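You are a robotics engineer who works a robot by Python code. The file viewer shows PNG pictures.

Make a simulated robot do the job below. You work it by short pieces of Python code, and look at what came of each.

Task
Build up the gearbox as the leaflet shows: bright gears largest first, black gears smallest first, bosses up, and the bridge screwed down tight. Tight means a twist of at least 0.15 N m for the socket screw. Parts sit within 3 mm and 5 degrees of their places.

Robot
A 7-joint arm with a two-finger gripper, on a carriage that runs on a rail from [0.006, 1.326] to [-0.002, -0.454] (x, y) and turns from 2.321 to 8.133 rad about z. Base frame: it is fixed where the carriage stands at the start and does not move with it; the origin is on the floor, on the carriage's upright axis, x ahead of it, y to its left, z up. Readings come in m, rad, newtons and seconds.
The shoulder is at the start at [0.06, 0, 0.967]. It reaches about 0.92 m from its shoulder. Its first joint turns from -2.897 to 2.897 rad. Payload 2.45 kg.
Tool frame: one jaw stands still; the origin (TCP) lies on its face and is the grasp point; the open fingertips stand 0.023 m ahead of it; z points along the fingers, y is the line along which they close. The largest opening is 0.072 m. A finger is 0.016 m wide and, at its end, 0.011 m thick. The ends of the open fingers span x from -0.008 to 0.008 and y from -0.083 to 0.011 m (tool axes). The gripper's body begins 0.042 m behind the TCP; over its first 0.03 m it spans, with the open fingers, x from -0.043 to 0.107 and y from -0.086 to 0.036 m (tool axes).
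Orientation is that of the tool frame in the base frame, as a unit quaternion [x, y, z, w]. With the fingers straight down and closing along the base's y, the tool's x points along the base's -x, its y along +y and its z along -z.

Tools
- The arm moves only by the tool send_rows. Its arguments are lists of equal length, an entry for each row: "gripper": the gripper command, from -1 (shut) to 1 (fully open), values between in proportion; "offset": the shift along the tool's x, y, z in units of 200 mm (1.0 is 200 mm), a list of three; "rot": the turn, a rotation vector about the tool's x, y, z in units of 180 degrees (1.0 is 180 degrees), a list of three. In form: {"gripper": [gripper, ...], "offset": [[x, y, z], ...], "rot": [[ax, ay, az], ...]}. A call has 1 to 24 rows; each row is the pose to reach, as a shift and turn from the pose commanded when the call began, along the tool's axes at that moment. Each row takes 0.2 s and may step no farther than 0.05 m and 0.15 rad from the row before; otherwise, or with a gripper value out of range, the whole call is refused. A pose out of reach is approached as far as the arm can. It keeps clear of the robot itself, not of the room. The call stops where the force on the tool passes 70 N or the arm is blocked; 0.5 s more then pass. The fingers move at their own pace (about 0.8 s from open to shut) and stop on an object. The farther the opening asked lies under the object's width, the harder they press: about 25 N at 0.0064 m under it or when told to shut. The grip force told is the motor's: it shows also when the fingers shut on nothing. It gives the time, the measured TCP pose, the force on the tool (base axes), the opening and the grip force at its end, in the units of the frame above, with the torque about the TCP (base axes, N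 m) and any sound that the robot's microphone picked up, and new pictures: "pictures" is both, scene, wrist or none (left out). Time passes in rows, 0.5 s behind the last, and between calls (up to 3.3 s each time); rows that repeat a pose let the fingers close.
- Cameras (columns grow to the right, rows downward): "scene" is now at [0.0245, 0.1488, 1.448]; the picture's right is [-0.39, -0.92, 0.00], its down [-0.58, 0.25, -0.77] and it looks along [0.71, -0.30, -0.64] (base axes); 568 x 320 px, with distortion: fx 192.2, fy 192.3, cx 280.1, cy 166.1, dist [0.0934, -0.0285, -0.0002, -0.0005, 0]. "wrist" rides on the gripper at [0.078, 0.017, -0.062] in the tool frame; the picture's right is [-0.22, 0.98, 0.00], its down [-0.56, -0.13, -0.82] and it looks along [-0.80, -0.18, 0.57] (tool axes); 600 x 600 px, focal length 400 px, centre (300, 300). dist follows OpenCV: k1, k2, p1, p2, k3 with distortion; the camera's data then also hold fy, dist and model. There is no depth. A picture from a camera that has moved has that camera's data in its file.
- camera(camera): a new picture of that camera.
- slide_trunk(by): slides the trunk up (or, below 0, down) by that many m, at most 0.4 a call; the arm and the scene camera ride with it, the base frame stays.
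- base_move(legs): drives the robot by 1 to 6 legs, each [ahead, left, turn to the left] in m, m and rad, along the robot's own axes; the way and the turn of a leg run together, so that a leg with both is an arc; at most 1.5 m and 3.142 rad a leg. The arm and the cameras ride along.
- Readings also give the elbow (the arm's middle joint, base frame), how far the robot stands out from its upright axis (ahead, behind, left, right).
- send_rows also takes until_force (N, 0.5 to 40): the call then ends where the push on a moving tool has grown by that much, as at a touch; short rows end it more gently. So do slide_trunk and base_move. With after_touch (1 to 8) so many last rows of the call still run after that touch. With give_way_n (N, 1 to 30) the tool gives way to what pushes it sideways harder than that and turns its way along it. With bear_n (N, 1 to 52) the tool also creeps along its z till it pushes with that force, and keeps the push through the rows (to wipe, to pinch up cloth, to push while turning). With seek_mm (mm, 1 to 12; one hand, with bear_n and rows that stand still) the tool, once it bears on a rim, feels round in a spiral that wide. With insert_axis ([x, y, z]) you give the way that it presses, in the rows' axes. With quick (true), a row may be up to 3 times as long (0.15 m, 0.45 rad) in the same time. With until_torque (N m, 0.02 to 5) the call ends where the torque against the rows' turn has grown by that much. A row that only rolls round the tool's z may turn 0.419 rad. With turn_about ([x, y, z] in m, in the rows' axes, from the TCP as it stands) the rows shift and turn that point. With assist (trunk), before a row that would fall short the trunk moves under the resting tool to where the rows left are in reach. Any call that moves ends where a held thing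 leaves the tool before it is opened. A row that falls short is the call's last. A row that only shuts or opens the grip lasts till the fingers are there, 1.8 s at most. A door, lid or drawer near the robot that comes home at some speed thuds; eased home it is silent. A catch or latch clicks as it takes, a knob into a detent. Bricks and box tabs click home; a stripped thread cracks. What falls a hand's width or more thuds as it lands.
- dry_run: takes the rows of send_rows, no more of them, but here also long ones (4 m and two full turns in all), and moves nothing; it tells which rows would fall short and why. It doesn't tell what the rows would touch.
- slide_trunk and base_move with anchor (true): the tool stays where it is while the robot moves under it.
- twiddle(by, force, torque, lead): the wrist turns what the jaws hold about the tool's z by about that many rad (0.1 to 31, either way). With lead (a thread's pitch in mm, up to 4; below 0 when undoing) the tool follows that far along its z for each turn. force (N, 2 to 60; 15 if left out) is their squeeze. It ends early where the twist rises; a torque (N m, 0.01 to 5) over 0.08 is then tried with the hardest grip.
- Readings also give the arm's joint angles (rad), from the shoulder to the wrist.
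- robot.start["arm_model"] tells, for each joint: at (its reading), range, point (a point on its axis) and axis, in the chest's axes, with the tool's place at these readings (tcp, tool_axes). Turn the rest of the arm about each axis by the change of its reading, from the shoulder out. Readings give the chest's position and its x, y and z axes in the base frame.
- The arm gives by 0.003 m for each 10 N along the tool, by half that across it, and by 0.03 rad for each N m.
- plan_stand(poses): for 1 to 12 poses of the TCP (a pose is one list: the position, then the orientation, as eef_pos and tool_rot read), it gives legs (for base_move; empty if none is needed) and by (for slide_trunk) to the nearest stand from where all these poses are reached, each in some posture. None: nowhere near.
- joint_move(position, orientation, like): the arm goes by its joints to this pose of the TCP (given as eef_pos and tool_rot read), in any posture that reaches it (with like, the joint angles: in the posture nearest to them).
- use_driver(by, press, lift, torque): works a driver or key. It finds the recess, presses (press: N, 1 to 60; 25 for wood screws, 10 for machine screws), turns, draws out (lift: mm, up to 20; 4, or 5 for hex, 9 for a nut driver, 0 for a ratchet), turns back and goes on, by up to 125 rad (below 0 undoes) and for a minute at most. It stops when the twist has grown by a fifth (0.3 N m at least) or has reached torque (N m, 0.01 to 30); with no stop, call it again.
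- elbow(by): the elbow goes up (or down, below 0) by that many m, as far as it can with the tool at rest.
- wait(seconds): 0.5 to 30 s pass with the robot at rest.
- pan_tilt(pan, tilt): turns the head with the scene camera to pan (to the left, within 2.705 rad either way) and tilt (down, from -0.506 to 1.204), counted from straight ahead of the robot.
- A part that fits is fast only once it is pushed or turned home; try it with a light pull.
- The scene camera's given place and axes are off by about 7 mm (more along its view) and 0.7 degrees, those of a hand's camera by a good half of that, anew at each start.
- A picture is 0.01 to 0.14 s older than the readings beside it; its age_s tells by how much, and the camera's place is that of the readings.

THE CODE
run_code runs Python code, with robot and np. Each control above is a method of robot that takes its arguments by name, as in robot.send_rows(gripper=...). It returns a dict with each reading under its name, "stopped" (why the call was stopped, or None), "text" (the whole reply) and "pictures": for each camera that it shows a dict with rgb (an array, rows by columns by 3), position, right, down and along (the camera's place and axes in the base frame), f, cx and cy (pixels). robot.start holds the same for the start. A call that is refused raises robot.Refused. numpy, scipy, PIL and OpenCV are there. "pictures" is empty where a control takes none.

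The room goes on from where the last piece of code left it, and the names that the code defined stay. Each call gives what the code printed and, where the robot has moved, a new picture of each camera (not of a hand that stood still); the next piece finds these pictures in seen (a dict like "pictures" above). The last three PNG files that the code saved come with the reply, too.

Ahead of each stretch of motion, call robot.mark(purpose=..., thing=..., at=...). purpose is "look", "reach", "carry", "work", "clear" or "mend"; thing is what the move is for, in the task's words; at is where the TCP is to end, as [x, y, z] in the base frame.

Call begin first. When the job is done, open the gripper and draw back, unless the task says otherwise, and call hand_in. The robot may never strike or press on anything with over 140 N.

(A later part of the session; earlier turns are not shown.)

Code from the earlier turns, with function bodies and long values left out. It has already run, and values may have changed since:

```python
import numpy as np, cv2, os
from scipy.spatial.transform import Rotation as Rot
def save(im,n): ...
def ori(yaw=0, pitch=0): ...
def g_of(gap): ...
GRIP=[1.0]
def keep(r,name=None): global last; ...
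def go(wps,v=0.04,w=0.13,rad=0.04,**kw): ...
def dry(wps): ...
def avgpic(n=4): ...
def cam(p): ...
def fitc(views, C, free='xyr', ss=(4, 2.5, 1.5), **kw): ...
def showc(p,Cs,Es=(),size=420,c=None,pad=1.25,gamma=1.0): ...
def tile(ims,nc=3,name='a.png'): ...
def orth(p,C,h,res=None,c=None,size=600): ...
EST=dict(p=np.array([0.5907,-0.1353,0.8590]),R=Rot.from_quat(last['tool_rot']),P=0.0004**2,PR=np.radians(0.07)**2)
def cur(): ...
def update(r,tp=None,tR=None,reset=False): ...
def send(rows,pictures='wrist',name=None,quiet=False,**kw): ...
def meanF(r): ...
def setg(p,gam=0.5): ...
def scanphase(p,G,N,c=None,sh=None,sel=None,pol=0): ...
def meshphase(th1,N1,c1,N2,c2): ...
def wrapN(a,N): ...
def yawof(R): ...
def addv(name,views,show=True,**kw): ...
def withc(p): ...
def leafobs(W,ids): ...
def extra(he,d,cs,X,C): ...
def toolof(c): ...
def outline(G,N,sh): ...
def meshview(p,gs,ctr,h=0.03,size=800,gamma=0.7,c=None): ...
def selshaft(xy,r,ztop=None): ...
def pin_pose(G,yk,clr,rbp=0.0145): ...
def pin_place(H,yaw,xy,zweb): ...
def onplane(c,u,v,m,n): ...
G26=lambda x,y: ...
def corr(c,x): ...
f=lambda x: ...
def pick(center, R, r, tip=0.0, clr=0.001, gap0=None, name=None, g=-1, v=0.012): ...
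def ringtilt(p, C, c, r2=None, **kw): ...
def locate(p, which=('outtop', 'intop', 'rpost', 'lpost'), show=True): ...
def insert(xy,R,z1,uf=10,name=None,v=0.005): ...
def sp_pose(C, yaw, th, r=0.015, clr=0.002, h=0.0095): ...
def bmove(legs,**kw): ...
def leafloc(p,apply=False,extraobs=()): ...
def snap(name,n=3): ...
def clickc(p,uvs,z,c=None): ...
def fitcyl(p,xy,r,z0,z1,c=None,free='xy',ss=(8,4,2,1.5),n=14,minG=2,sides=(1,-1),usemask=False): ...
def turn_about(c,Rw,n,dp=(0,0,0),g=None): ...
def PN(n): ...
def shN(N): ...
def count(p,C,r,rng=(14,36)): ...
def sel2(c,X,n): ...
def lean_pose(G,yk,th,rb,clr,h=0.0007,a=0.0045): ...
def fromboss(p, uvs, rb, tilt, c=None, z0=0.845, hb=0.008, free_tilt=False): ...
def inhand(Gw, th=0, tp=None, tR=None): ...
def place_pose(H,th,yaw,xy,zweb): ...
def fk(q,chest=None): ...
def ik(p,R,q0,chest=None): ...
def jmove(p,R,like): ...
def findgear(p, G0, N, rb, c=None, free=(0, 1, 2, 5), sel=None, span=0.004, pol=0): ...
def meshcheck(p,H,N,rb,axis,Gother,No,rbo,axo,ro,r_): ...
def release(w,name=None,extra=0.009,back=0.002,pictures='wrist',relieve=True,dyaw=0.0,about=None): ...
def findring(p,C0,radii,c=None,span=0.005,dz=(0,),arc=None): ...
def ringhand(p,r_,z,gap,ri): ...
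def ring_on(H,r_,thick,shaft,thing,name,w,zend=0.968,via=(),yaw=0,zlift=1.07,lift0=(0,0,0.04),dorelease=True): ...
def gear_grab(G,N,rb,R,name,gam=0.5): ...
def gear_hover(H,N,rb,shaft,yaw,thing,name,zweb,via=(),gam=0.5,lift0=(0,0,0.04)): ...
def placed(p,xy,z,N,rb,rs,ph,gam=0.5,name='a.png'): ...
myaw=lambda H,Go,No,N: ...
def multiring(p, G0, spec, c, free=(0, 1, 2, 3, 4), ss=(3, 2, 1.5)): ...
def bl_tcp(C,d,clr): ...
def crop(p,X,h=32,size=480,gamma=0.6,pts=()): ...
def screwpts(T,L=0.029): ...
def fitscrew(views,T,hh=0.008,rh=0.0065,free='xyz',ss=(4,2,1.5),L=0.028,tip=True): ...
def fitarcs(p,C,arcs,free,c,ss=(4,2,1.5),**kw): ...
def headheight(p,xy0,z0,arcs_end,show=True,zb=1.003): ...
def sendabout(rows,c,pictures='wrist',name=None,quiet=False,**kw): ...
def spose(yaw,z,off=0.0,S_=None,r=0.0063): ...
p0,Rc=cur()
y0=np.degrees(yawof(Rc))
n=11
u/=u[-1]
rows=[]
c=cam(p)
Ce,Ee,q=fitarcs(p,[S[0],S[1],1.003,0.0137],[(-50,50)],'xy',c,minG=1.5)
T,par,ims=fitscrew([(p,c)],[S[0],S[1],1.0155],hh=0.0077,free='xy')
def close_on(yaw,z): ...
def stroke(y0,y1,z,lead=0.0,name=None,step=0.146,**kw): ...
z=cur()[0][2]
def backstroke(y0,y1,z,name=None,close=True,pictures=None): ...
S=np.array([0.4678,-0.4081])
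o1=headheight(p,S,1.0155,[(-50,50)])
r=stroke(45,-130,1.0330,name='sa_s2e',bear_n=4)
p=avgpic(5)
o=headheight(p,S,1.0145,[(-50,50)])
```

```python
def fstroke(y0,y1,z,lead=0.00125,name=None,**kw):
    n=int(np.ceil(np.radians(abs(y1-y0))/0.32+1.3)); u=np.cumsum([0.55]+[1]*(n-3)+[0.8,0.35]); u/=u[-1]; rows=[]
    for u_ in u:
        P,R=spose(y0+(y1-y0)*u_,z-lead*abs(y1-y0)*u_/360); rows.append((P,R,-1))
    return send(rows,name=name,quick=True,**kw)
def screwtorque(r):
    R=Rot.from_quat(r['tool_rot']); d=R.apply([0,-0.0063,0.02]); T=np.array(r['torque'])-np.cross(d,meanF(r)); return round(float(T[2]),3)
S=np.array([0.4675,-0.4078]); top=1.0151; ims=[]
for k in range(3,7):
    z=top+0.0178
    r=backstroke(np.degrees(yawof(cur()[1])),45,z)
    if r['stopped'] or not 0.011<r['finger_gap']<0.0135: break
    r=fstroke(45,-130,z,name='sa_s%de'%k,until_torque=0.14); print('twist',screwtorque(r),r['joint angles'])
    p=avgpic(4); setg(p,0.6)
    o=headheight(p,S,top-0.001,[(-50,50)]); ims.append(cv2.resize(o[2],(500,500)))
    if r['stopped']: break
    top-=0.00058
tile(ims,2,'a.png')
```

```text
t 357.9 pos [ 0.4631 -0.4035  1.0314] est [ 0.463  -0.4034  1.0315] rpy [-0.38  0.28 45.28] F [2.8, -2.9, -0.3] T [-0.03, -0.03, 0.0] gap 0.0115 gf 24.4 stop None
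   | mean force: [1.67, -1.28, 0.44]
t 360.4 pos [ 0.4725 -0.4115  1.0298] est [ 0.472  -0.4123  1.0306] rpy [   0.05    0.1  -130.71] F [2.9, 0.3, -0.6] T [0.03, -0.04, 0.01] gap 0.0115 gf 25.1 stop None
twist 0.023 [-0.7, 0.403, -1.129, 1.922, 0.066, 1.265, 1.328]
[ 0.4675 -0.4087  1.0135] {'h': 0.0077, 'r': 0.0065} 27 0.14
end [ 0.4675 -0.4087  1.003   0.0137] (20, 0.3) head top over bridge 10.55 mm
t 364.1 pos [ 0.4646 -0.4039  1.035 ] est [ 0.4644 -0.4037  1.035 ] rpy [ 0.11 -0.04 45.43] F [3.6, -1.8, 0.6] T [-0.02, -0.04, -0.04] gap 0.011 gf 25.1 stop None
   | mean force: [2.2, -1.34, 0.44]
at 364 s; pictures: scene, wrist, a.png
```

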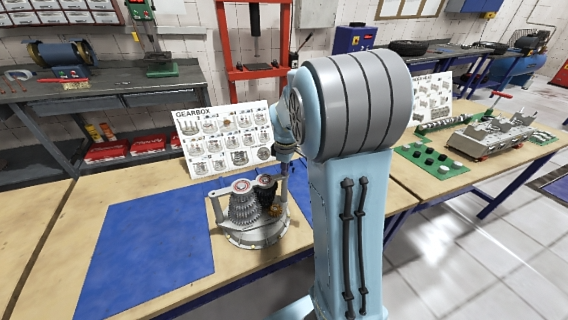

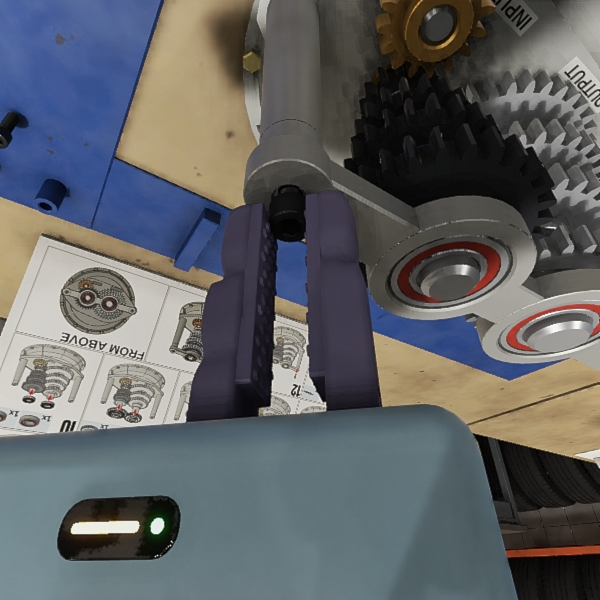

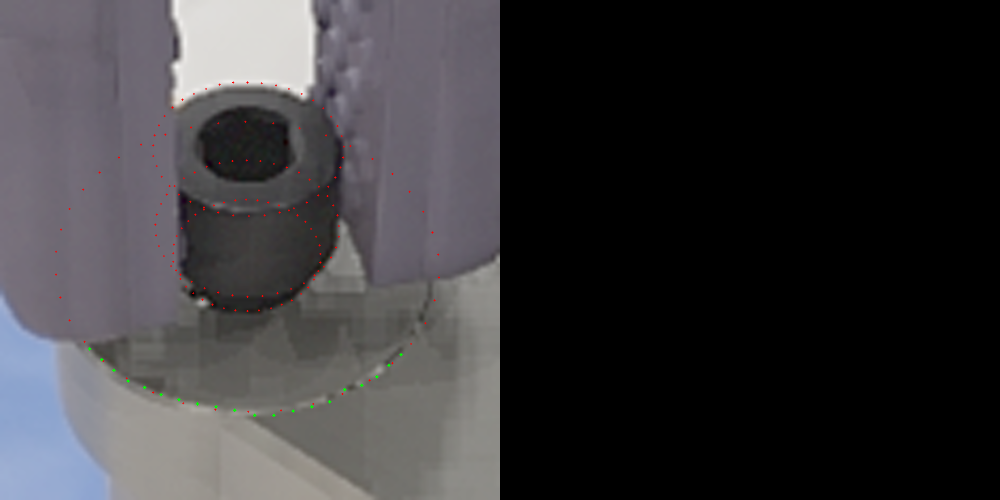

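```python
_update=update
def softupdate(r,tp=None,tR=None,reset=False):
    if reset or r['stopped'] or tp is None: return _update(r,tp,tR,reset)
    m=np.array(r['eef_pos'],float); mR=Rot.from_quat(r['tool_rot'])
    Ft=mR.inv().apply(meanF(r)); Ft=np.sign(Ft)*np.maximum(abs(Ft)-0.7,0); defl=mR.apply(Ft*[0.00015,0.00015,0.0003])
    k=0.25; EST.update(p=tp+k*(m-defl-tp),R=Rot.from_rotvec(k*(mR*tR.inv()).as_rotvec())*tR,P=0.0005**2,PR=np.radians(0.1)**2); EST['true']=m
update=softupdate
EST['p']=np.array([0.4638,-0.4036,1.0347]); top=1.0141; ims=[]
r=fstroke(45,-130,1.0347,name='sa_s4e',until_torque=0.14); print('twist',screwtorque(r))
p=avgpic(4); setg(p,0.6); o=headheight(p,S,top-0.001,[(-50,50)]); ims.append(cv2.resize(o[2],(500,500)))
top-=0.0006
for k in range(5,7):
    if r['stopped']: break
    z=top+0.018
    r=backstroke(-130,45,z)
    if r['stopped'] or not 0.0105<r['finger_gap']<0.0135: break
    r=fstroke(45,-130,z,name='sa_s%de'%k,until_torque=0.14); print('twist',screwtorque(r),r['joint angles'])
    p=avgpic(4); setg(p,0.6)
    o=headheight(p,S,top-0.001,[(-50,50)]); ims.append(cv2.resize(o[2],(500,500)))
    top-=0.0006
tile(ims,3,'a.png')
```

```text
t 366.7 pos [ 0.4708 -0.4117  1.0338] est [ 0.4719 -0.4118  1.034 ] rpy [  -0.04   -0.36 -129.95] F [1.0, -0.2, -0.5] T [-0.05, 0.03, -0.01] gap 0.0105 gf 25.1 stop None
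twist -0.007
[ 0.4661 -0.4085  1.0132] {'h': 0.0077, 'r': 0.0065} 23 0.14
end [ 0.4661 -0.4085  1.003   0.0137] (20, 0.28) head top over bridge 10.22 mm
t 370.5 pos [ 0.4644 -0.403   1.0315] est [ 0.4633 -0.4032  1.0315] rpy [-0.21  0.09 45.18] F [4.1, -2.7, 0.8] T [-0.07, -0.06, -0.01] gap 0.0113 gf 25.2 stop None
   | mean force: [1.86, -1.79, 0.16]
t 373.1 pos [ 0.4715 -0.4124  1.0302] est [ 0.4721 -0.4119  1.0307] rpy [   0.2     0.16 -130.1 ] F [1.8, -2.1, -0.7] T [0.0, 0.04, 0.01] gap 0.0113 gf 25.0 stop None
twist 0.007 [-0.681, 0.387, -1.096, 1.925, 0.049, 1.25, 1.346]
[ 0.4668 -0.4092  1.0122] {'h': 0.0077, 'r': 0.0065} 24 0.79
end [ 0.4668 -0.4092  1.003   0.0137] (20, 0.16) head top over bridge 9.23 mm
t 377.0 pos [ 0.4638 -0.4031  1.0313] est [ 0.4632 -0.4032  1.031 ] rpy [-0.06  0.15 45.13] F [4.2, -2.1, 0.7] T [-0.07, -0.07, 0.01] gap 0.0123 gf 24.3 stop None
   | mean force: [1.5, -1.36, 0.05]
t 379.6 pos [ 0.4737 -0.4114  1.0303] est [ 0.4726 -0.4117  1.0303] rpy [  -0.01    0.26 -130.2 ] F [3.7, -0.7, 0.2] T [0.0, -0.03, 0.0] gap 0.0112 gf 24.7 stop None
twist 0.012 [-0.668, 0.384, -1.079, 1.923, 0.045, 1.251, 1.353]
[ 0.468  -0.4086  1.0119] {'h': 0.0077, 'r': 0.0065} 26 0.35
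end [ 0.468  -0.4086  1.003   0.0137] (17, 0.36) head top over bridge 8.89 mm
at 380 s; pictures: scene, wrist, a.png
```

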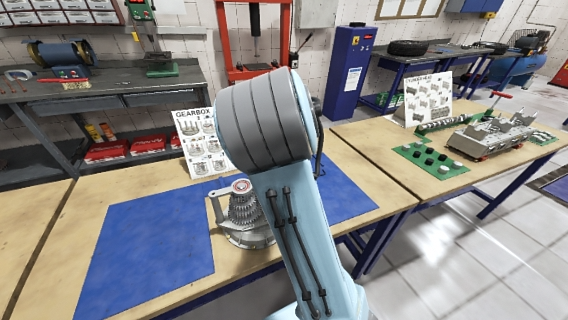

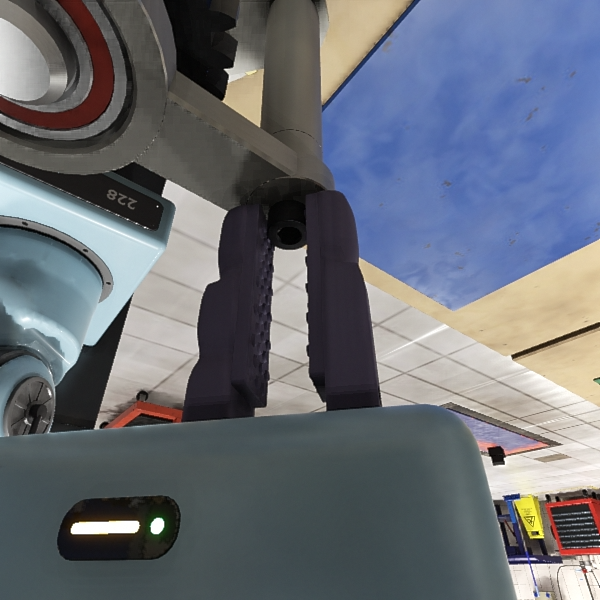

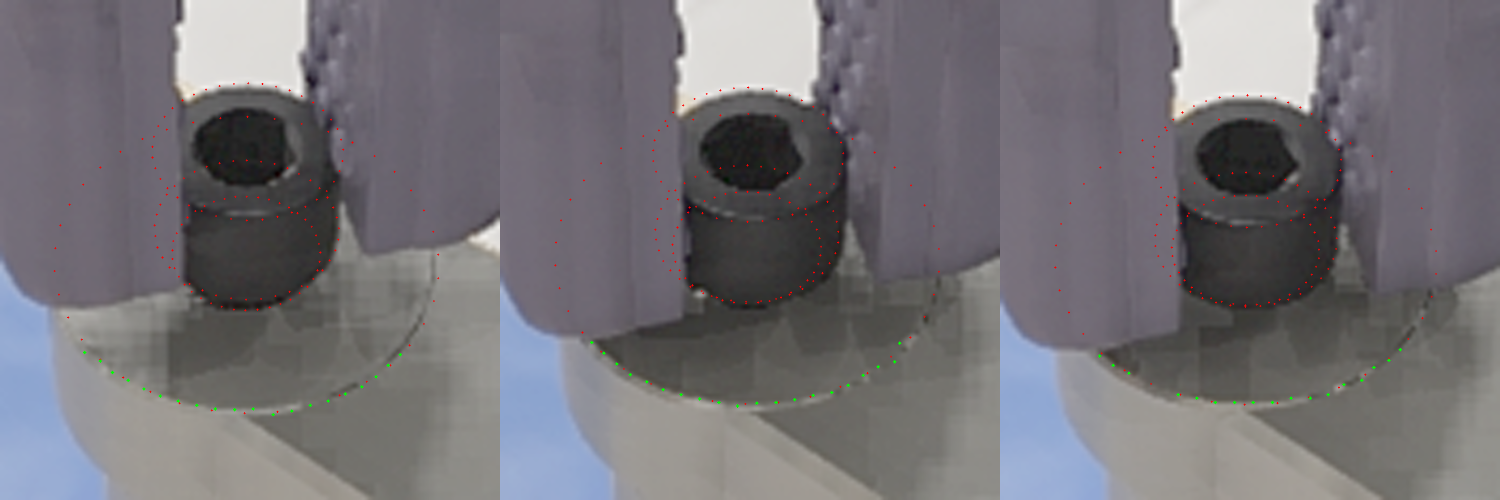

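```python
S=np.array([0.4678,-0.4080]); top=1.0123; ims=[]
for k in range(7,11):
    z=max(top+0.0176,1.0290)
    r=backstroke(-130,45,z)
    if r['stopped'] or not 0.0105<r['finger_gap']<0.0135: break
    r=fstroke(45,-130,z,name='sa_s%de'%k,until_torque=0.14); print('twist',screwtorque(r),r['joint angles'])
    p=avgpic(4); setg(p,0.6)
    o=headheight(p,S,top-0.001,[(-50,50)]); ims.append(cv2.resize(o[2],(500,500)))
    top-=0.0006
    if r['stopped'] or abs(screwtorque(r))>0.09: break
tile(ims,2,'a.png'); print(r['text'])
```

```text
t 383.1 pos [ 0.4635 -0.4027  1.0292] est [ 0.4633 -0.4033  1.0297] rpy [-0.06  0.15 45.03] F [3.2, -2.9, 0.3] T [-0.03, -0.04, 0.01] gap 0.0118 gf 25.1 stop None
   | mean force: [1.38, -2.22, -0.24]
t 385.7 pos [ 0.4742 -0.4102  1.0294] est [ 0.4729 -0.4116  1.0293] rpy [   0.     0.  -130.2] F [4.9, 0.1, -0.3] T [0.0, -0.01, 0.02] gap 0.0118 gf 25.0 stop None
twist 0.04 [-0.66, 0.379, -1.063, 1.923, 0.035, 1.244, 1.368]
[ 0.4686 -0.4074  1.0113] {'h': 0.0077, 'r': 0.0065} 26 0.5
end [ 0.4686 -0.4074  1.003   0.0137] (18, 0.3) head top over bridge 8.27 mm
t 389.2 pos [ 0.4626 -0.4035  1.0277] est [ 0.4632 -0.4035  1.0289] rpy [ 0.04  0.11 44.92] F [0.3, -1.9, 1.0] T [0.03, -0.03, 0.01] gap 0.0118 gf 25.1 stop None
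   | mean force: [0.28, -0.53, 0.12]
t 391.8 pos [ 0.4741 -0.4108  1.0294] est [ 0.4729 -0.4118  1.0289] rpy [  -0.06    0.41 -129.95] F [4.3, 1.7, -0.1] T [0.04, -0.07, -0.02] gap 0.0118 gf 24.5 stop None
twist 0.006 [-0.646, 0.375, -1.045, 1.925, 0.038, 1.239, 1.365]
[ 0.4673 -0.4086  1.011 ] {'h': 0.0077, 'r': 0.0065} 27 0.13
end [ 0.4673 -0.4086  1.003   0.0137] (17, 0.45) head top over bridge 8.00 mm
t 395.7 pos [ 0.4628 -0.4033  1.029 ] est [ 0.4632 -0.4035  1.029 ] rpy [ 0.09  0.21 45.18] F [2.0, -2.2, -0.2] T [-0.01, 0.05, -0.03] gap 0.0118 gf 24.6 stop None
   | mean force: [1.35, -1.3, 0.0]
t 398.4 pos [ 0.4734 -0.4111  1.0288] est [ 0.4727 -0.412   1.0285] rpy [   0.1     0.21 -130.46] F [4.6, 3.9, -1.2] T [0.1, -0.08, -0.02] gap 0.0118 gf 24.8 stop None
twist 0.017 [-0.644, 0.374, -1.04, 1.925, 0.031, 1.237, 1.379]
[ 0.4675 -0.409   1.01  ] {'h': 0.0077, 'r': 0.0065} 19 0.63
end [ 0.4675 -0.409   1.003   0.0137] (17, 0.14) head top over bridge 7.05 mm
t 402.3 pos [ 0.4641 -0.4039  1.0294] est [ 0.4635 -0.4036  1.0291] rpy [ 0.24  0.27 45.28] F [0.6, -1.0, -0.1] T [0.01, 0.02, 0.02] gap 0.0118 gf 25.0 stop None
   | mean force: [0.12, -0.09, -0.1]
t 405.1 pos [ 0.4737 -0.4061  1.0287] est [ 0.4739 -0.406   1.0285] rpy [  0.13  -0.19 -68.24] F [-0.1, 0.1, 0.1] T [0.0, 0.01, -0.05] gap 0.0118 gf 24.6 stop stopped in row 8: the torque grew by the amount asked; the commanded pose is now the measured one
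   | stopped in row 8: the torque grew by the amount asked; the commanded pose is now the measured one
twist -0.049 [-0.456, 0.288, -0.747, 1.927, -0.096, 1.185, 0.476]
[ 0.4682 -0.4087  1.0101] {'h': 0.0077, 'r': 0.0065} 25 0.24
end [ 0.4682 -0.4087  1.003   0.0137] (18, 0.24) head top over bridge 7.07 mm
time_s: 405.1
eef_pos: [0.4737, -0.4061, 1.0287]
tool_rot: [0.561, 0.828, 0.0, 0.002]
contact_force: [-0.1, 0.1, 0.1]
torque: [0.0, 0.01, -0.05]
finger_gap: 0.0118
grip_force: 24.6
joint angles: [-0.456, 0.288, -0.747, 1.927, -0.096, 1.185, 0.476]
elbow: [0.1986, -0.3019, 1.3508]
joints allow a turn about the tool's z of: [4.538, -3.665]
trunk travel left (down, up): [-0.453, 0.137]
robot x, y, heading: [-0.0012, -0.3394, 0.003]
stands out: [0.539, 0.228, 1.877, 0.324]
chest position: [-0.0013, -0.3399, 0.9698]
chest axes: [[1.0, 0.0028, 0.0], [-0.0028, 1.0, 0.0], [0.0, 0.0, 1.0]]
head pan, tilt: [-0.401, 0.688]
stopped in row 8: the torque grew by the amount asked; the commanded pose is now the measured one
at 405 s; pictures: scene, wrist, a.png
```

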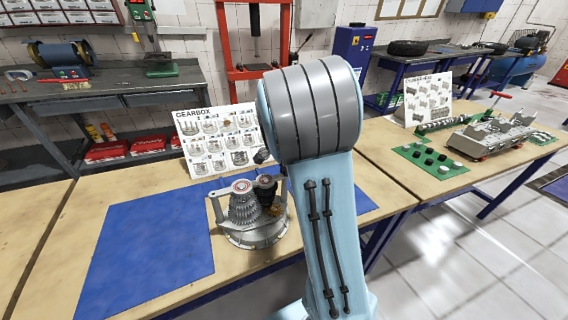

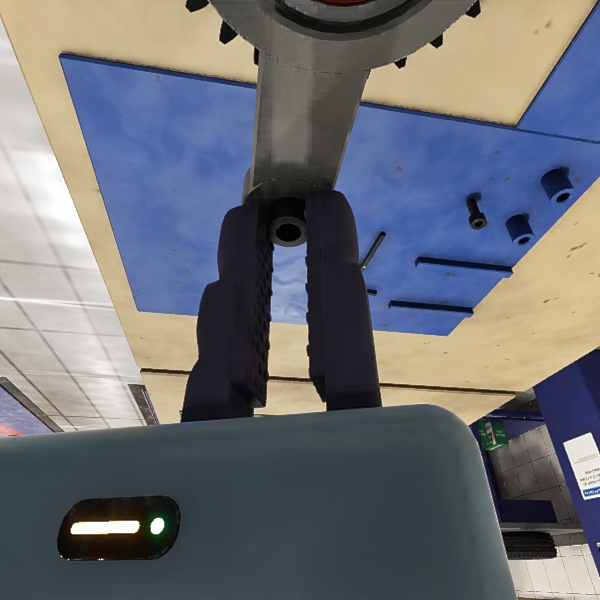

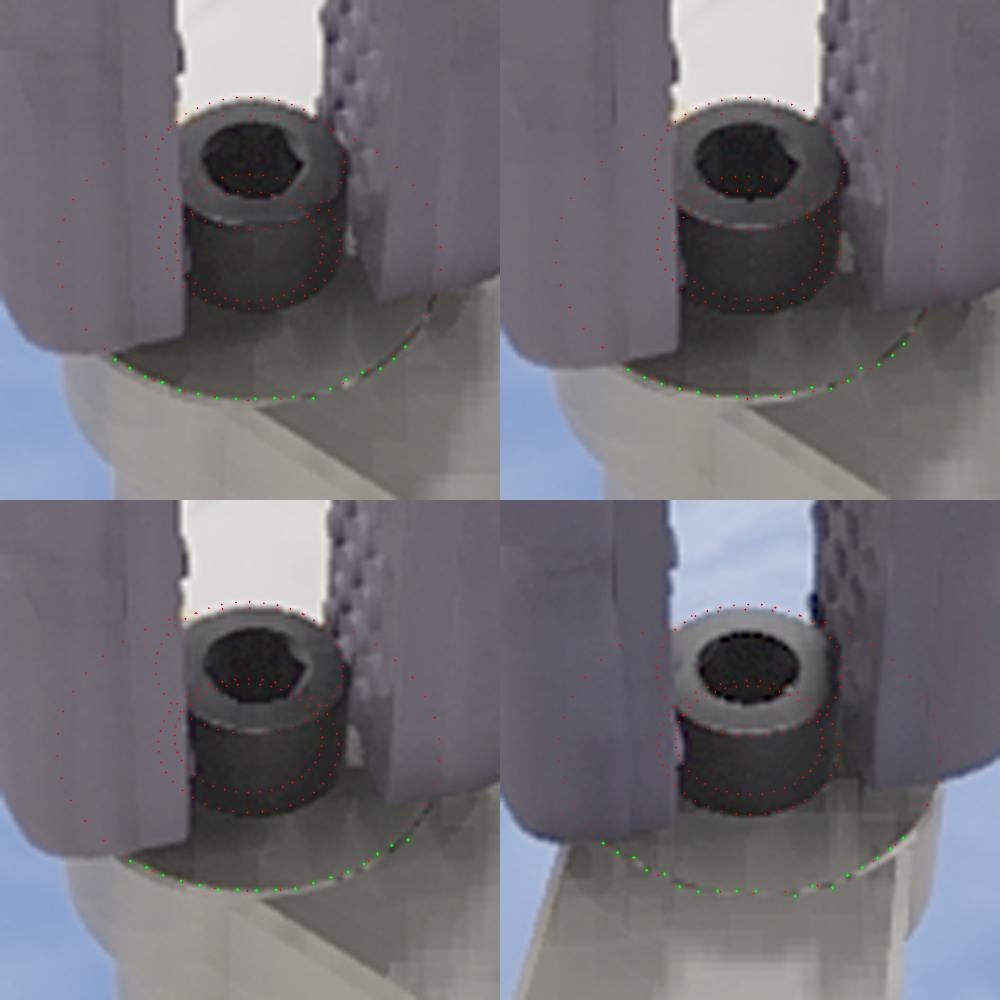

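```python
update=_update
p0,Rc=cur(); ctr=p0+Rc.apply([0,-0.0061,0]); rows=[]
for k in range(1,11):
    Rn=Rc*Rot.from_rotvec([0,0,0.04*k]); rows.append((ctr+Rn.apply([0,0.0061,0]),Rn,-1))
r=send(rows+[rows[-1]]*2,name='sa_tight',until_torque=0.3); print('twist',screwtorque(r)); print(r['text'][:420])
p=avgpic(4); save(crop(p,np.r_[S,1.007],h=60,size=600,gamma=0.5),'a.png')
```

```text
t 408.3 pos [ 0.4742 -0.4076  1.0282] est [ 0.474  -0.4079  1.0284] rpy [  0.16  -0.16 -90.97] F [-0.1, 0.0, 0.7] T [0.0, 0.01, 0.02] gap 0.0118 gf 24.5 stop None
   | mean force: [-0.19, -0.45, -0.02]
twist 0.017
time_s: 408.3
eef_pos: [0.4742, -0.4076, 1.0282]
tool_rot: [0.713, 0.701, 0.0, 0.002]
contact_force: [-0.1, 0.0, 0.7]
mean force: [-0.19, -0.45, -0.02]
torque: [0.0, 0.01, 0.02]
finger_gap: 0.0118
grip_force: 24.5
joint angles: [-0.515, 0.309, -0.834, 1.927, -0.061, 1.19, 0.826]
elbow: [0.202, -0.2939, 1.3488]
joints allow a turn about the tool's z of: [4.014, -4.189]
trunk travel left (down, up): [-0.453, 0.137]
rob
at 408 s; pictures: scene, wrist, a.png
```

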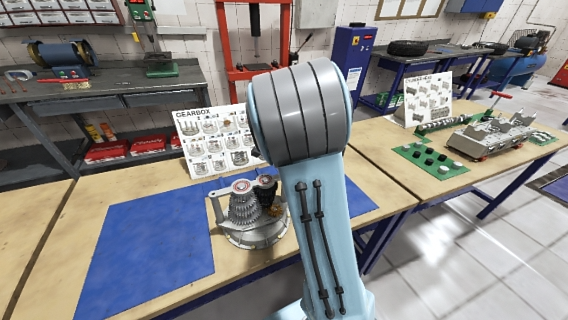

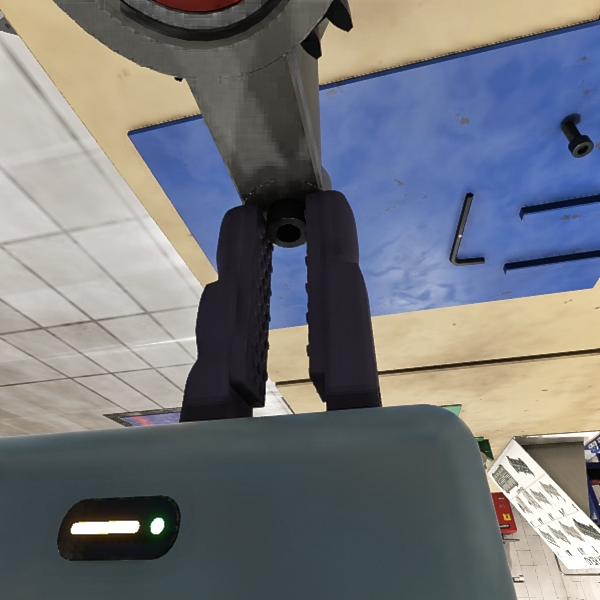

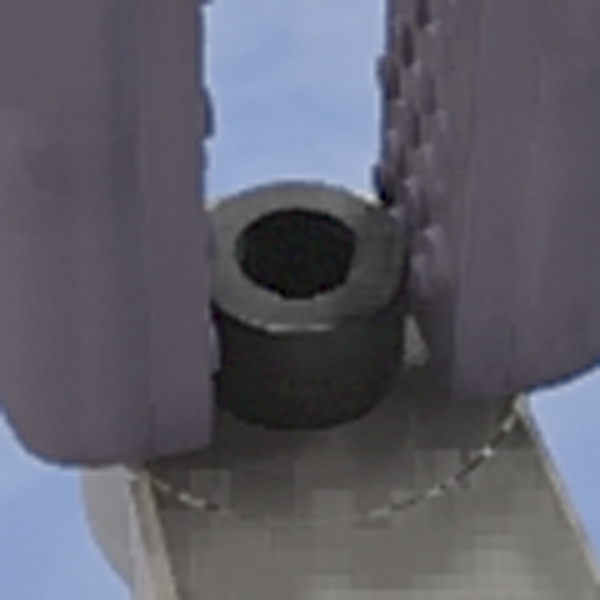

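```python
def socket(p,z=1.0108,size=400):
    setg(p,0.5); c=cam(p)
    C,E,q=fitc([p],[S[0],S[1],z,0.0036],'xyr',ss=(4,2,1.5),pol=1,minG=1,usemask=False)
    o=orth(p,C,0.008,size=size).astype(float); g=o.mean(2); lo,hi=np.percentile(g[size//4:3*size//4,size//4:3*size//4],[1,90])
    return (255*np.clip((o-lo)/(hi-lo),0,1)**0.6).astype(np.uint8)
avgpic(24)
tile([socket(PN(n),z) for n,z in(('sa_s7e',1.0119),('sa_s8e',1.0114),('sa_s9e',1.0109),('sa_s10e',1.0108),('sa_tight',1.0108),('sa_s2',1.0155))],3,'a.png')
```

```text
at 408 s; pictures: a.png
```

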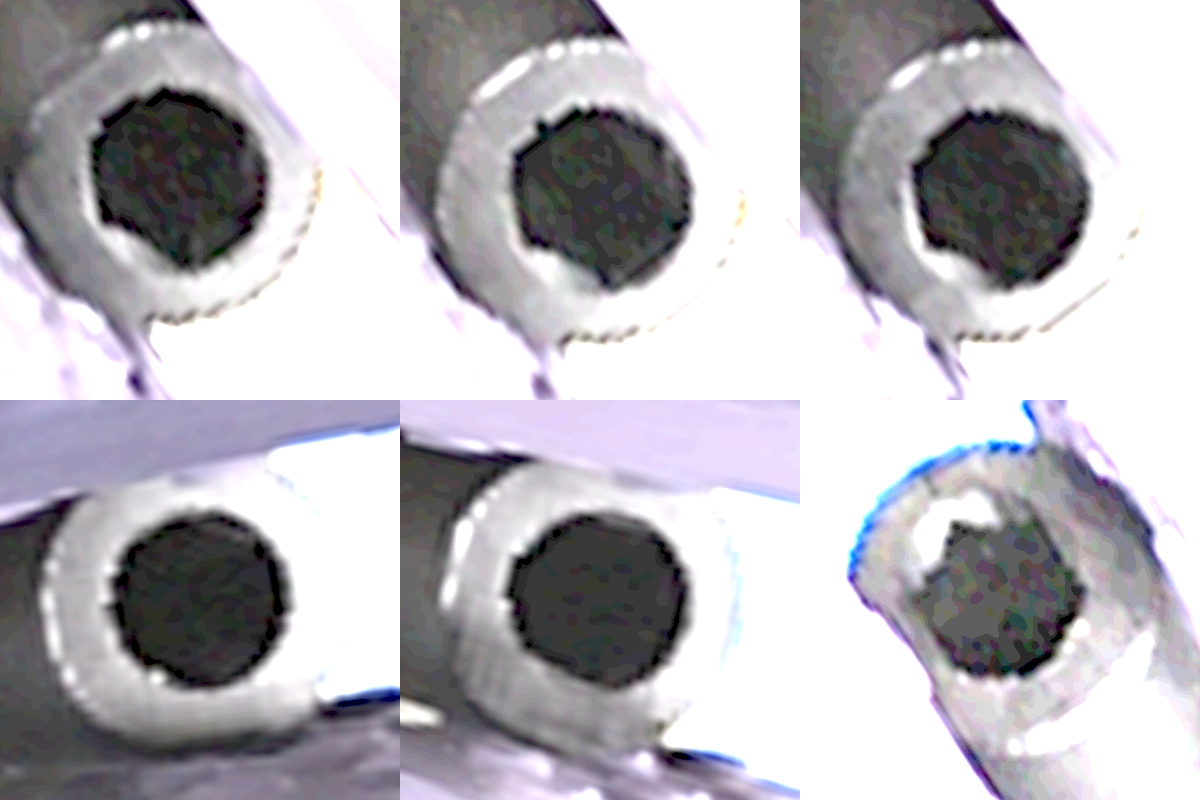

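```python
def slowturn(total,thr,step=0.04,name=None,hold=0):
    p0,Rc=cur(); ctr=p0+Rc.apply([0,-0.0061,0]); rows=[]
    for k in range(1,int(round(total/step))+1):
        Rn=Rc*Rot.from_rotvec([0,0,step*k]); rows.append((ctr+Rn.apply([0,0.0061,0]),Rn,-1))
    r=send(rows+[rows[-1]]*hold,name=name,until_torque=thr); print('twist',screwtorque(r)); return r
r=slowturn(0.64,0.2,step=0.08,name='sa_tight2'); print(r['text'][:420])
p=avgpic(12); tile([socket(PN(n),z) for n,z in(('sa_s9e',1.0109),('sa_tight',1.0108),('sa_tight2',1.0108))],3,'a.png')
```

```text
t 410.3 pos [ 0.474  -0.4113  1.0279] est [ 0.4732 -0.4118  1.0285] rpy [   0.05   -0.15 -127.79] F [0.2, -0.3, 0.1] T [-0.03, 0.03, 0.12] gap 0.0117 gf 24.6 stop None
twist 0.119
time_s: 410.3
eef_pos: [0.474, -0.4113, 1.0279]
tool_rot: [0.898, 0.44, -0.001, 0.001]
contact_force: [0.2, -0.3, 0.1]
torque: [-0.03, 0.03, 0.12]
finger_gap: 0.0117
grip_force: 24.6
joint angles: [-0.616, 0.358, -0.995, 1.925, 0.005, 1.225, 1.37]
elbow: [0.2083, -0.2706, 1.3425]
joints allow a turn about the tool's z of: [3.491, -4.712]
trunk travel left (down, up): [-0.453, 0.137]
robot x, y, heading: [-0.0012, -0.
at 410 s; pictures: scene, wrist, a.png
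```

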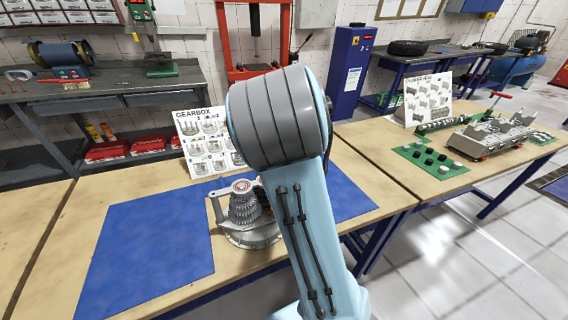

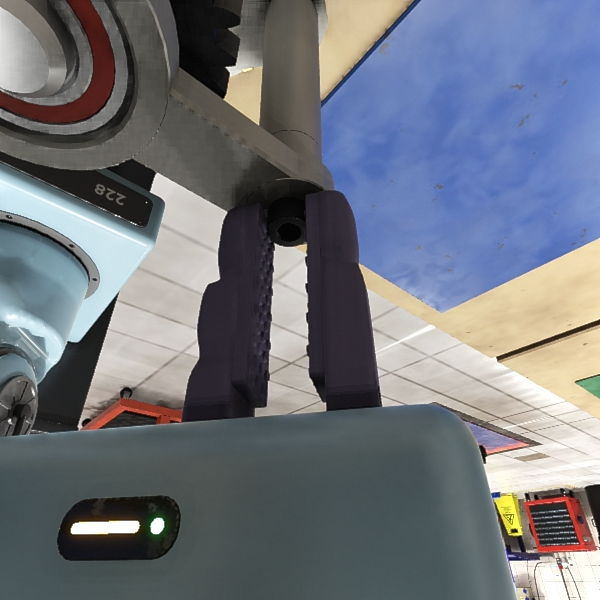

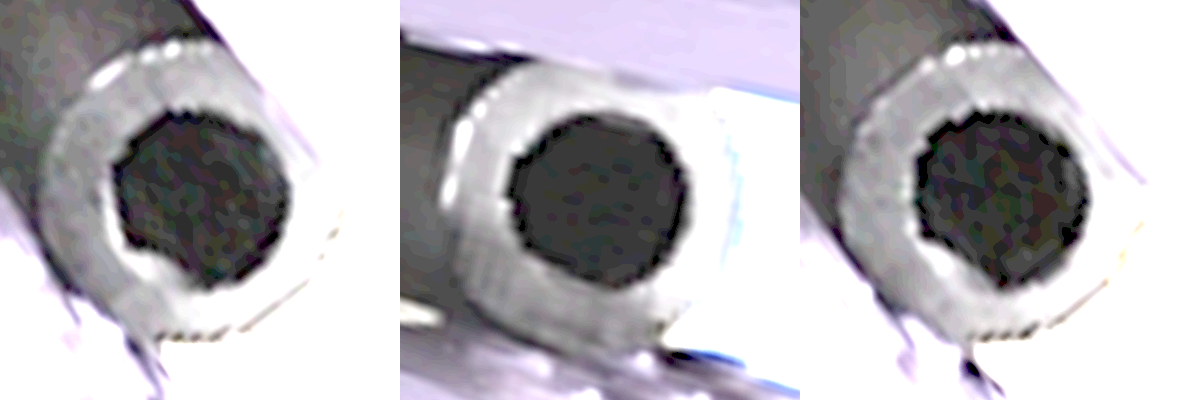

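```python
for i in range(2):
    r=keep(robot.wait(seconds=0.5)); print(r['time_s'],r['torque'],r['contact_force'],r['tool_rot'],screwtorque(r))
print(r['text'])
```

```text
410.8 [0.0, 0.02, 0.05] [-0.1, -0.4, 0.2] [0.899, 0.439, -0.001, 0.001] 0.048
411.3 [0.06, 0.04, 0.02] [-0.9, -0.1, -0.2] [0.899, 0.439, -0.001, 0.001] 0.017
time_s: 411.3
eef_pos: [0.4739, -0.4113, 1.0279]
tool_rot: [0.899, 0.439, -0.001, 0.001]
contact_force: [-0.9, -0.1, -0.2]
mean force: [-0.54, -0.11, 0.13]
torque: [0.06, 0.04, 0.02]
finger_gap: 0.0117
grip_force: 25.1
joint angles: [-0.616, 0.358, -0.997, 1.925, 0.005, 1.225, 1.372]
elbow: [0.2065, -0.2727, 1.3433]
trunk travel left (down, up): [-0.453, 0.137]
robot x, y, heading: [-0.0012, -0.3393, 0.003]
stands out: [0.565, 0.228, 1.877, 0.324]
chest position: [-0.0013, -0.3398, 0.9698]
chest axes: [[1.0, 0.0029, 0.0], [-0.0029, 1.0, 0.0], [0.0, 0.0, 1.0]]
head pan, tilt: [-0.401, 0.688]
at 411 s; pictures: scene, wrist
```

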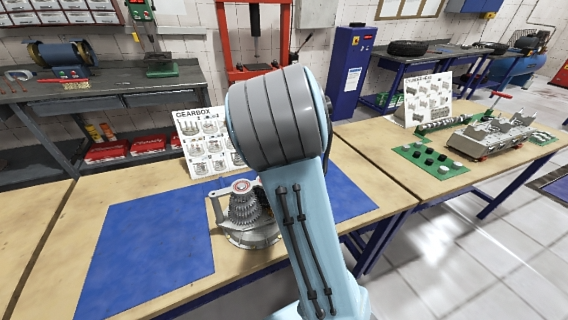

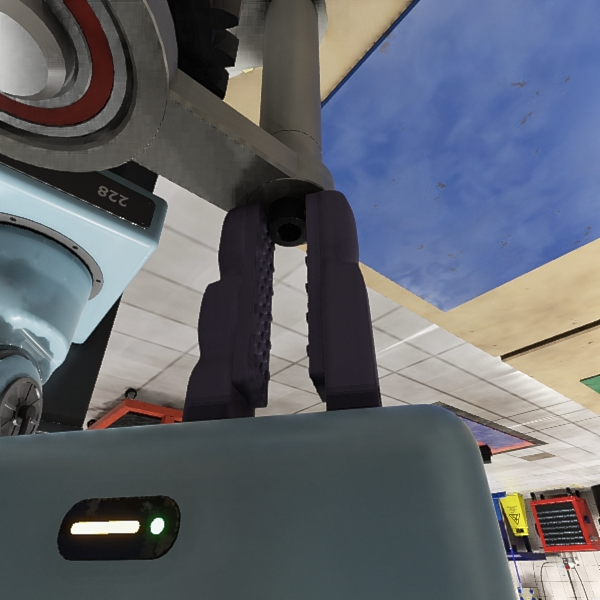

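```python
def boostturn(total,thr,push=0.002,step=0.08,name=None,about=True):
    p0,Rc=cur(); rr=0.0061; ctr=p0+Rc.apply([0,-rr,0]); rows=[]
    if push: rows=[(ctr+Rc.apply([0,rr-push*u_,0]),Rc,-1) for u_ in(0.6,1)]
    for k in range(1,int(round(total/step))+1):
        Rn=Rc*Rot.from_rotvec([0,0,step*k]); rows.append((ctr+Rn.apply([0,rr-push,0]),Rn,-1))
    r=sendabout(rows,[0,-(rr-push),0],name=name,until_torque=thr) if about else send(rows,name=name,until_torque=thr)
    print('twist',screwtorque(r),'F tool',Rot.from_quat(r['tool_rot']).inv().apply(r['contact_force']).round(1)); return r
r=boostturn(0.48,0.2,name='sa_tight3'); print(r['text'][:480])
p=avgpic(12); tile([socket(PN(n),z) for n,z in(('sa_s9e',1.0109),('sa_tight2',1.0108),('sa_tight3',1.0108))],3,'a.png')
```

```text
t 414.4 pos [ 0.4713 -0.4131  1.0283] est [ 0.4704 -0.4124  1.0285] rpy [   0.5     0.12 -154.93] F [5.0, -4.1, -0.1] T [-0.11, -0.09, 0.02] gap 0.0121 gf 24.8 stop None
twist 0.037 F tool [2.8 5.8 0.2]
time_s: 414.4
eef_pos: [0.4713, -0.4131, 1.0283]
tool_rot: [0.976, 0.217, 0.002, 0.004]
contact_force: [5.0, -4.1, -0.1]
torque: [-0.11, -0.09, 0.02]
finger_gap: 0.0121
grip_force: 24.8
joint angles: [-0.716, 0.417, -1.157, 1.932, 0.084, 1.257, 1.735]
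elbow: [0.2141, -0.248, 1.3337]
joints allow a turn about the tool's z of: [2.967, -5.236]
trunk travel left (down, up): [-0.453, 0.137]
robot x, y, heading: [-0.0012, -0.3393, 0.003]
stands out: [0.578, 0.228, 1.877, 0.324]
che
at 414 s; pictures: scene, wrist, a.png
```

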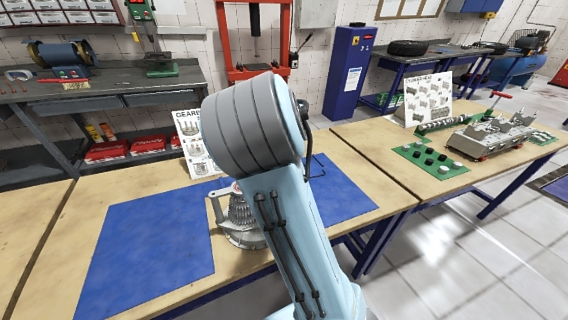

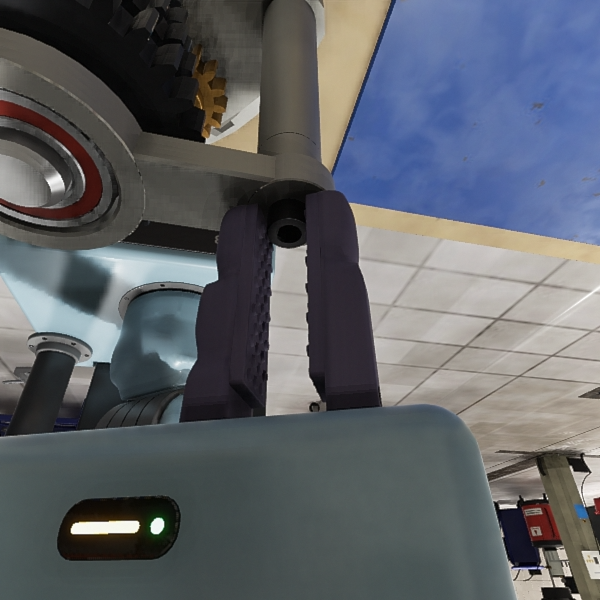

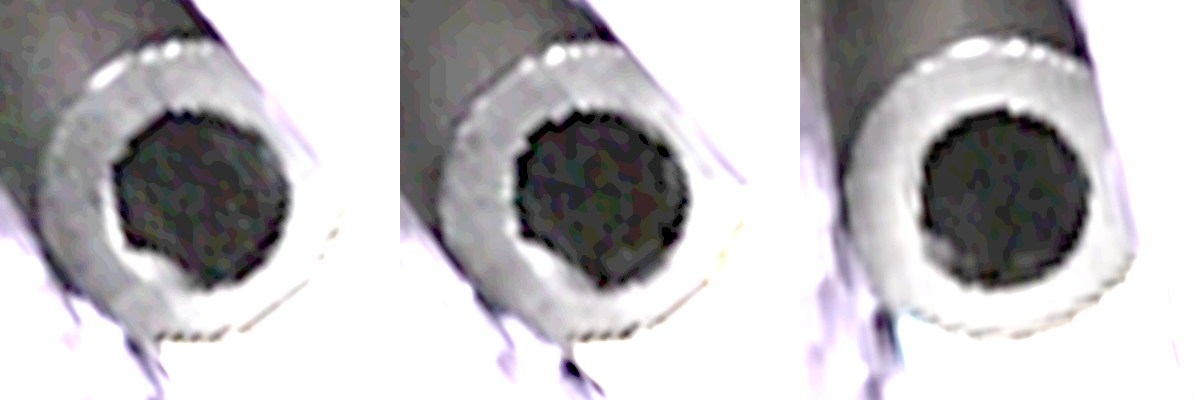

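```python
p0,Rc=cur(); ctr=EST['true']+Rc.apply([0,-0.0061,0]); rows=[]
for k in range(1,4):
    Rn=Rc*Rot.from_rotvec([0,0,0.13*k]); rows.append((ctr+Rn.apply([0,0.0059,0]),Rn,-1))
r=send(rows,name='sa_tight4',until_torque=0.17); print('twist',screwtorque(r),'F tool',Rot.from_quat(r['tool_rot']).inv().apply(r['contact_force']).round(1)); print(r['joint angles'])
```

```text
t 415.4 pos [ 0.4675 -0.4134  1.0281] est [ 0.4679 -0.4133  1.0283] rpy [   0.35    0.34 -177.59] F [4.8, -4.3, -0.8] T [-0.07, -0.07, 0.03] gap 0.0115 gf 25.1 stop None
twist 0.059 F tool [4.6 4.5 0.9]
[-0.782, 0.48, -1.285, 1.943, 0.154, 1.299, 2.023]
at 415 s; pictures: scene, wrist
```

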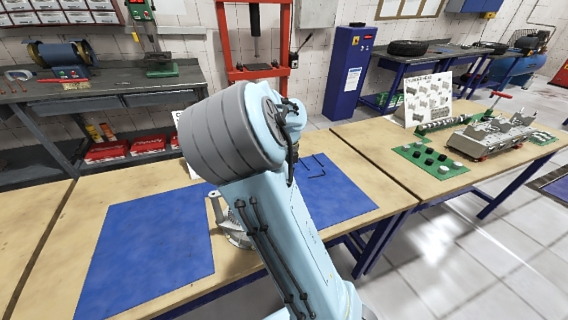

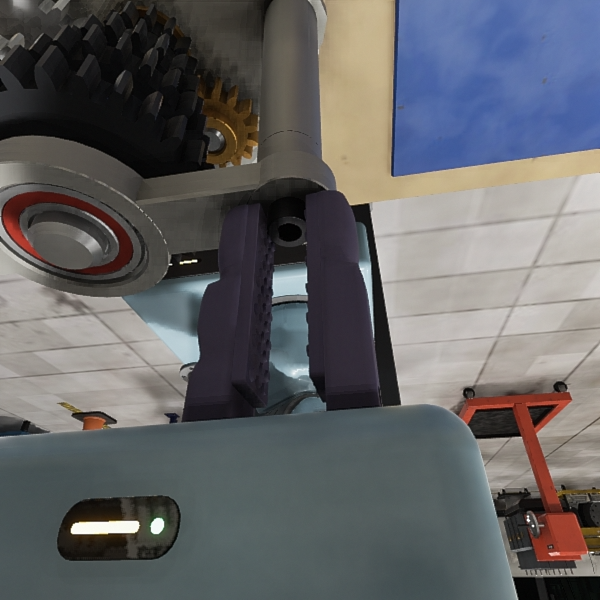

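```python
V=[(setg(PN(n),0.5),cam(PN(n))) for n in('bs_pre','sa_g','sa_way','sa_h')]
TB,par,ims=fitscrew(V,[0.643,-0.535,0.8532],hh=0.0077,free='xyz'); tile(ims,4,'a.png')
p0,Rc=cur(); p0=EST['true'].copy(); g1=g_of(0.022)
robot.mark(purpose='clear',thing='socket screw',at=[0.468,-0.418,1.06])
pa=p0+Rc.apply([0,0.004,0])
r=send([(cur()[0],Rc,g1),(pa,Rc,g1),(pa+[0,0,0.010],Rc,g1),(pa+[0,0,0.026],Rc,g1)],pictures='wrist',name='sa_rel')
p=avgpic(4); save(crop(p,np.r_[S,1.007],h=60,size=600,gamma=0.5),'c.png')
RB=ori(-60); pre=np.r_[TB[:2],TB[2]+0.037]+RB.apply([0,0.0085,0])
wps=[((0.50,-0.44,1.06),ori(-150),g1),((0.60,-0.51,1.0),ori(-85),g1),(pre+[0,0,0.035],RB,g1),(pre,RB,g1)]
dry(wps)
robot.mark(purpose='reach',thing='socket screw',at=[float(v) for v in pre-[0,0,0.02]])
r=go(wps,v=0.04,w=0.145,rad=0.04,name='sb_pre'); p=avgpic(6); print(r['joint angles'])
save(cv2.resize(np.ascontiguousarray(p['rgb'][::-1,::-1]),None,fx=2,fy=2,interpolation=cv2.INTER_CUBIC),'b.png')
```

```text
[ 0.6431 -0.5346  0.8541] {'h': 0.0077, 'r': 0.0065} 139 0.4
t 417.3 pos [ 0.4694 -0.4174  1.0559] est [ 0.469  -0.4179  1.0548] rpy [   0.23   -0.12 -177.59] F [-0.1, 0.9, -0.1] T [0.01, -0.03, 0.02] gap 0.0216 gf 0.1 stop None
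every row is in reach
t 421.3 pos [ 0.6503 -0.5285  0.8894] est [ 0.6505 -0.5293  0.8903] rpy [  0.04   0.16 -60.  ] F [-0.1, -0.4, -0.6] T [0.03, 0.03, -0.01] gap 0.0216 gf 0.2 stop None
[0.087, 0.873, -0.421, 1.299, 0.033, 1.232, 0.15]
at 421 s; pictures: scene, wrist, a.png, c.png, b.png
```

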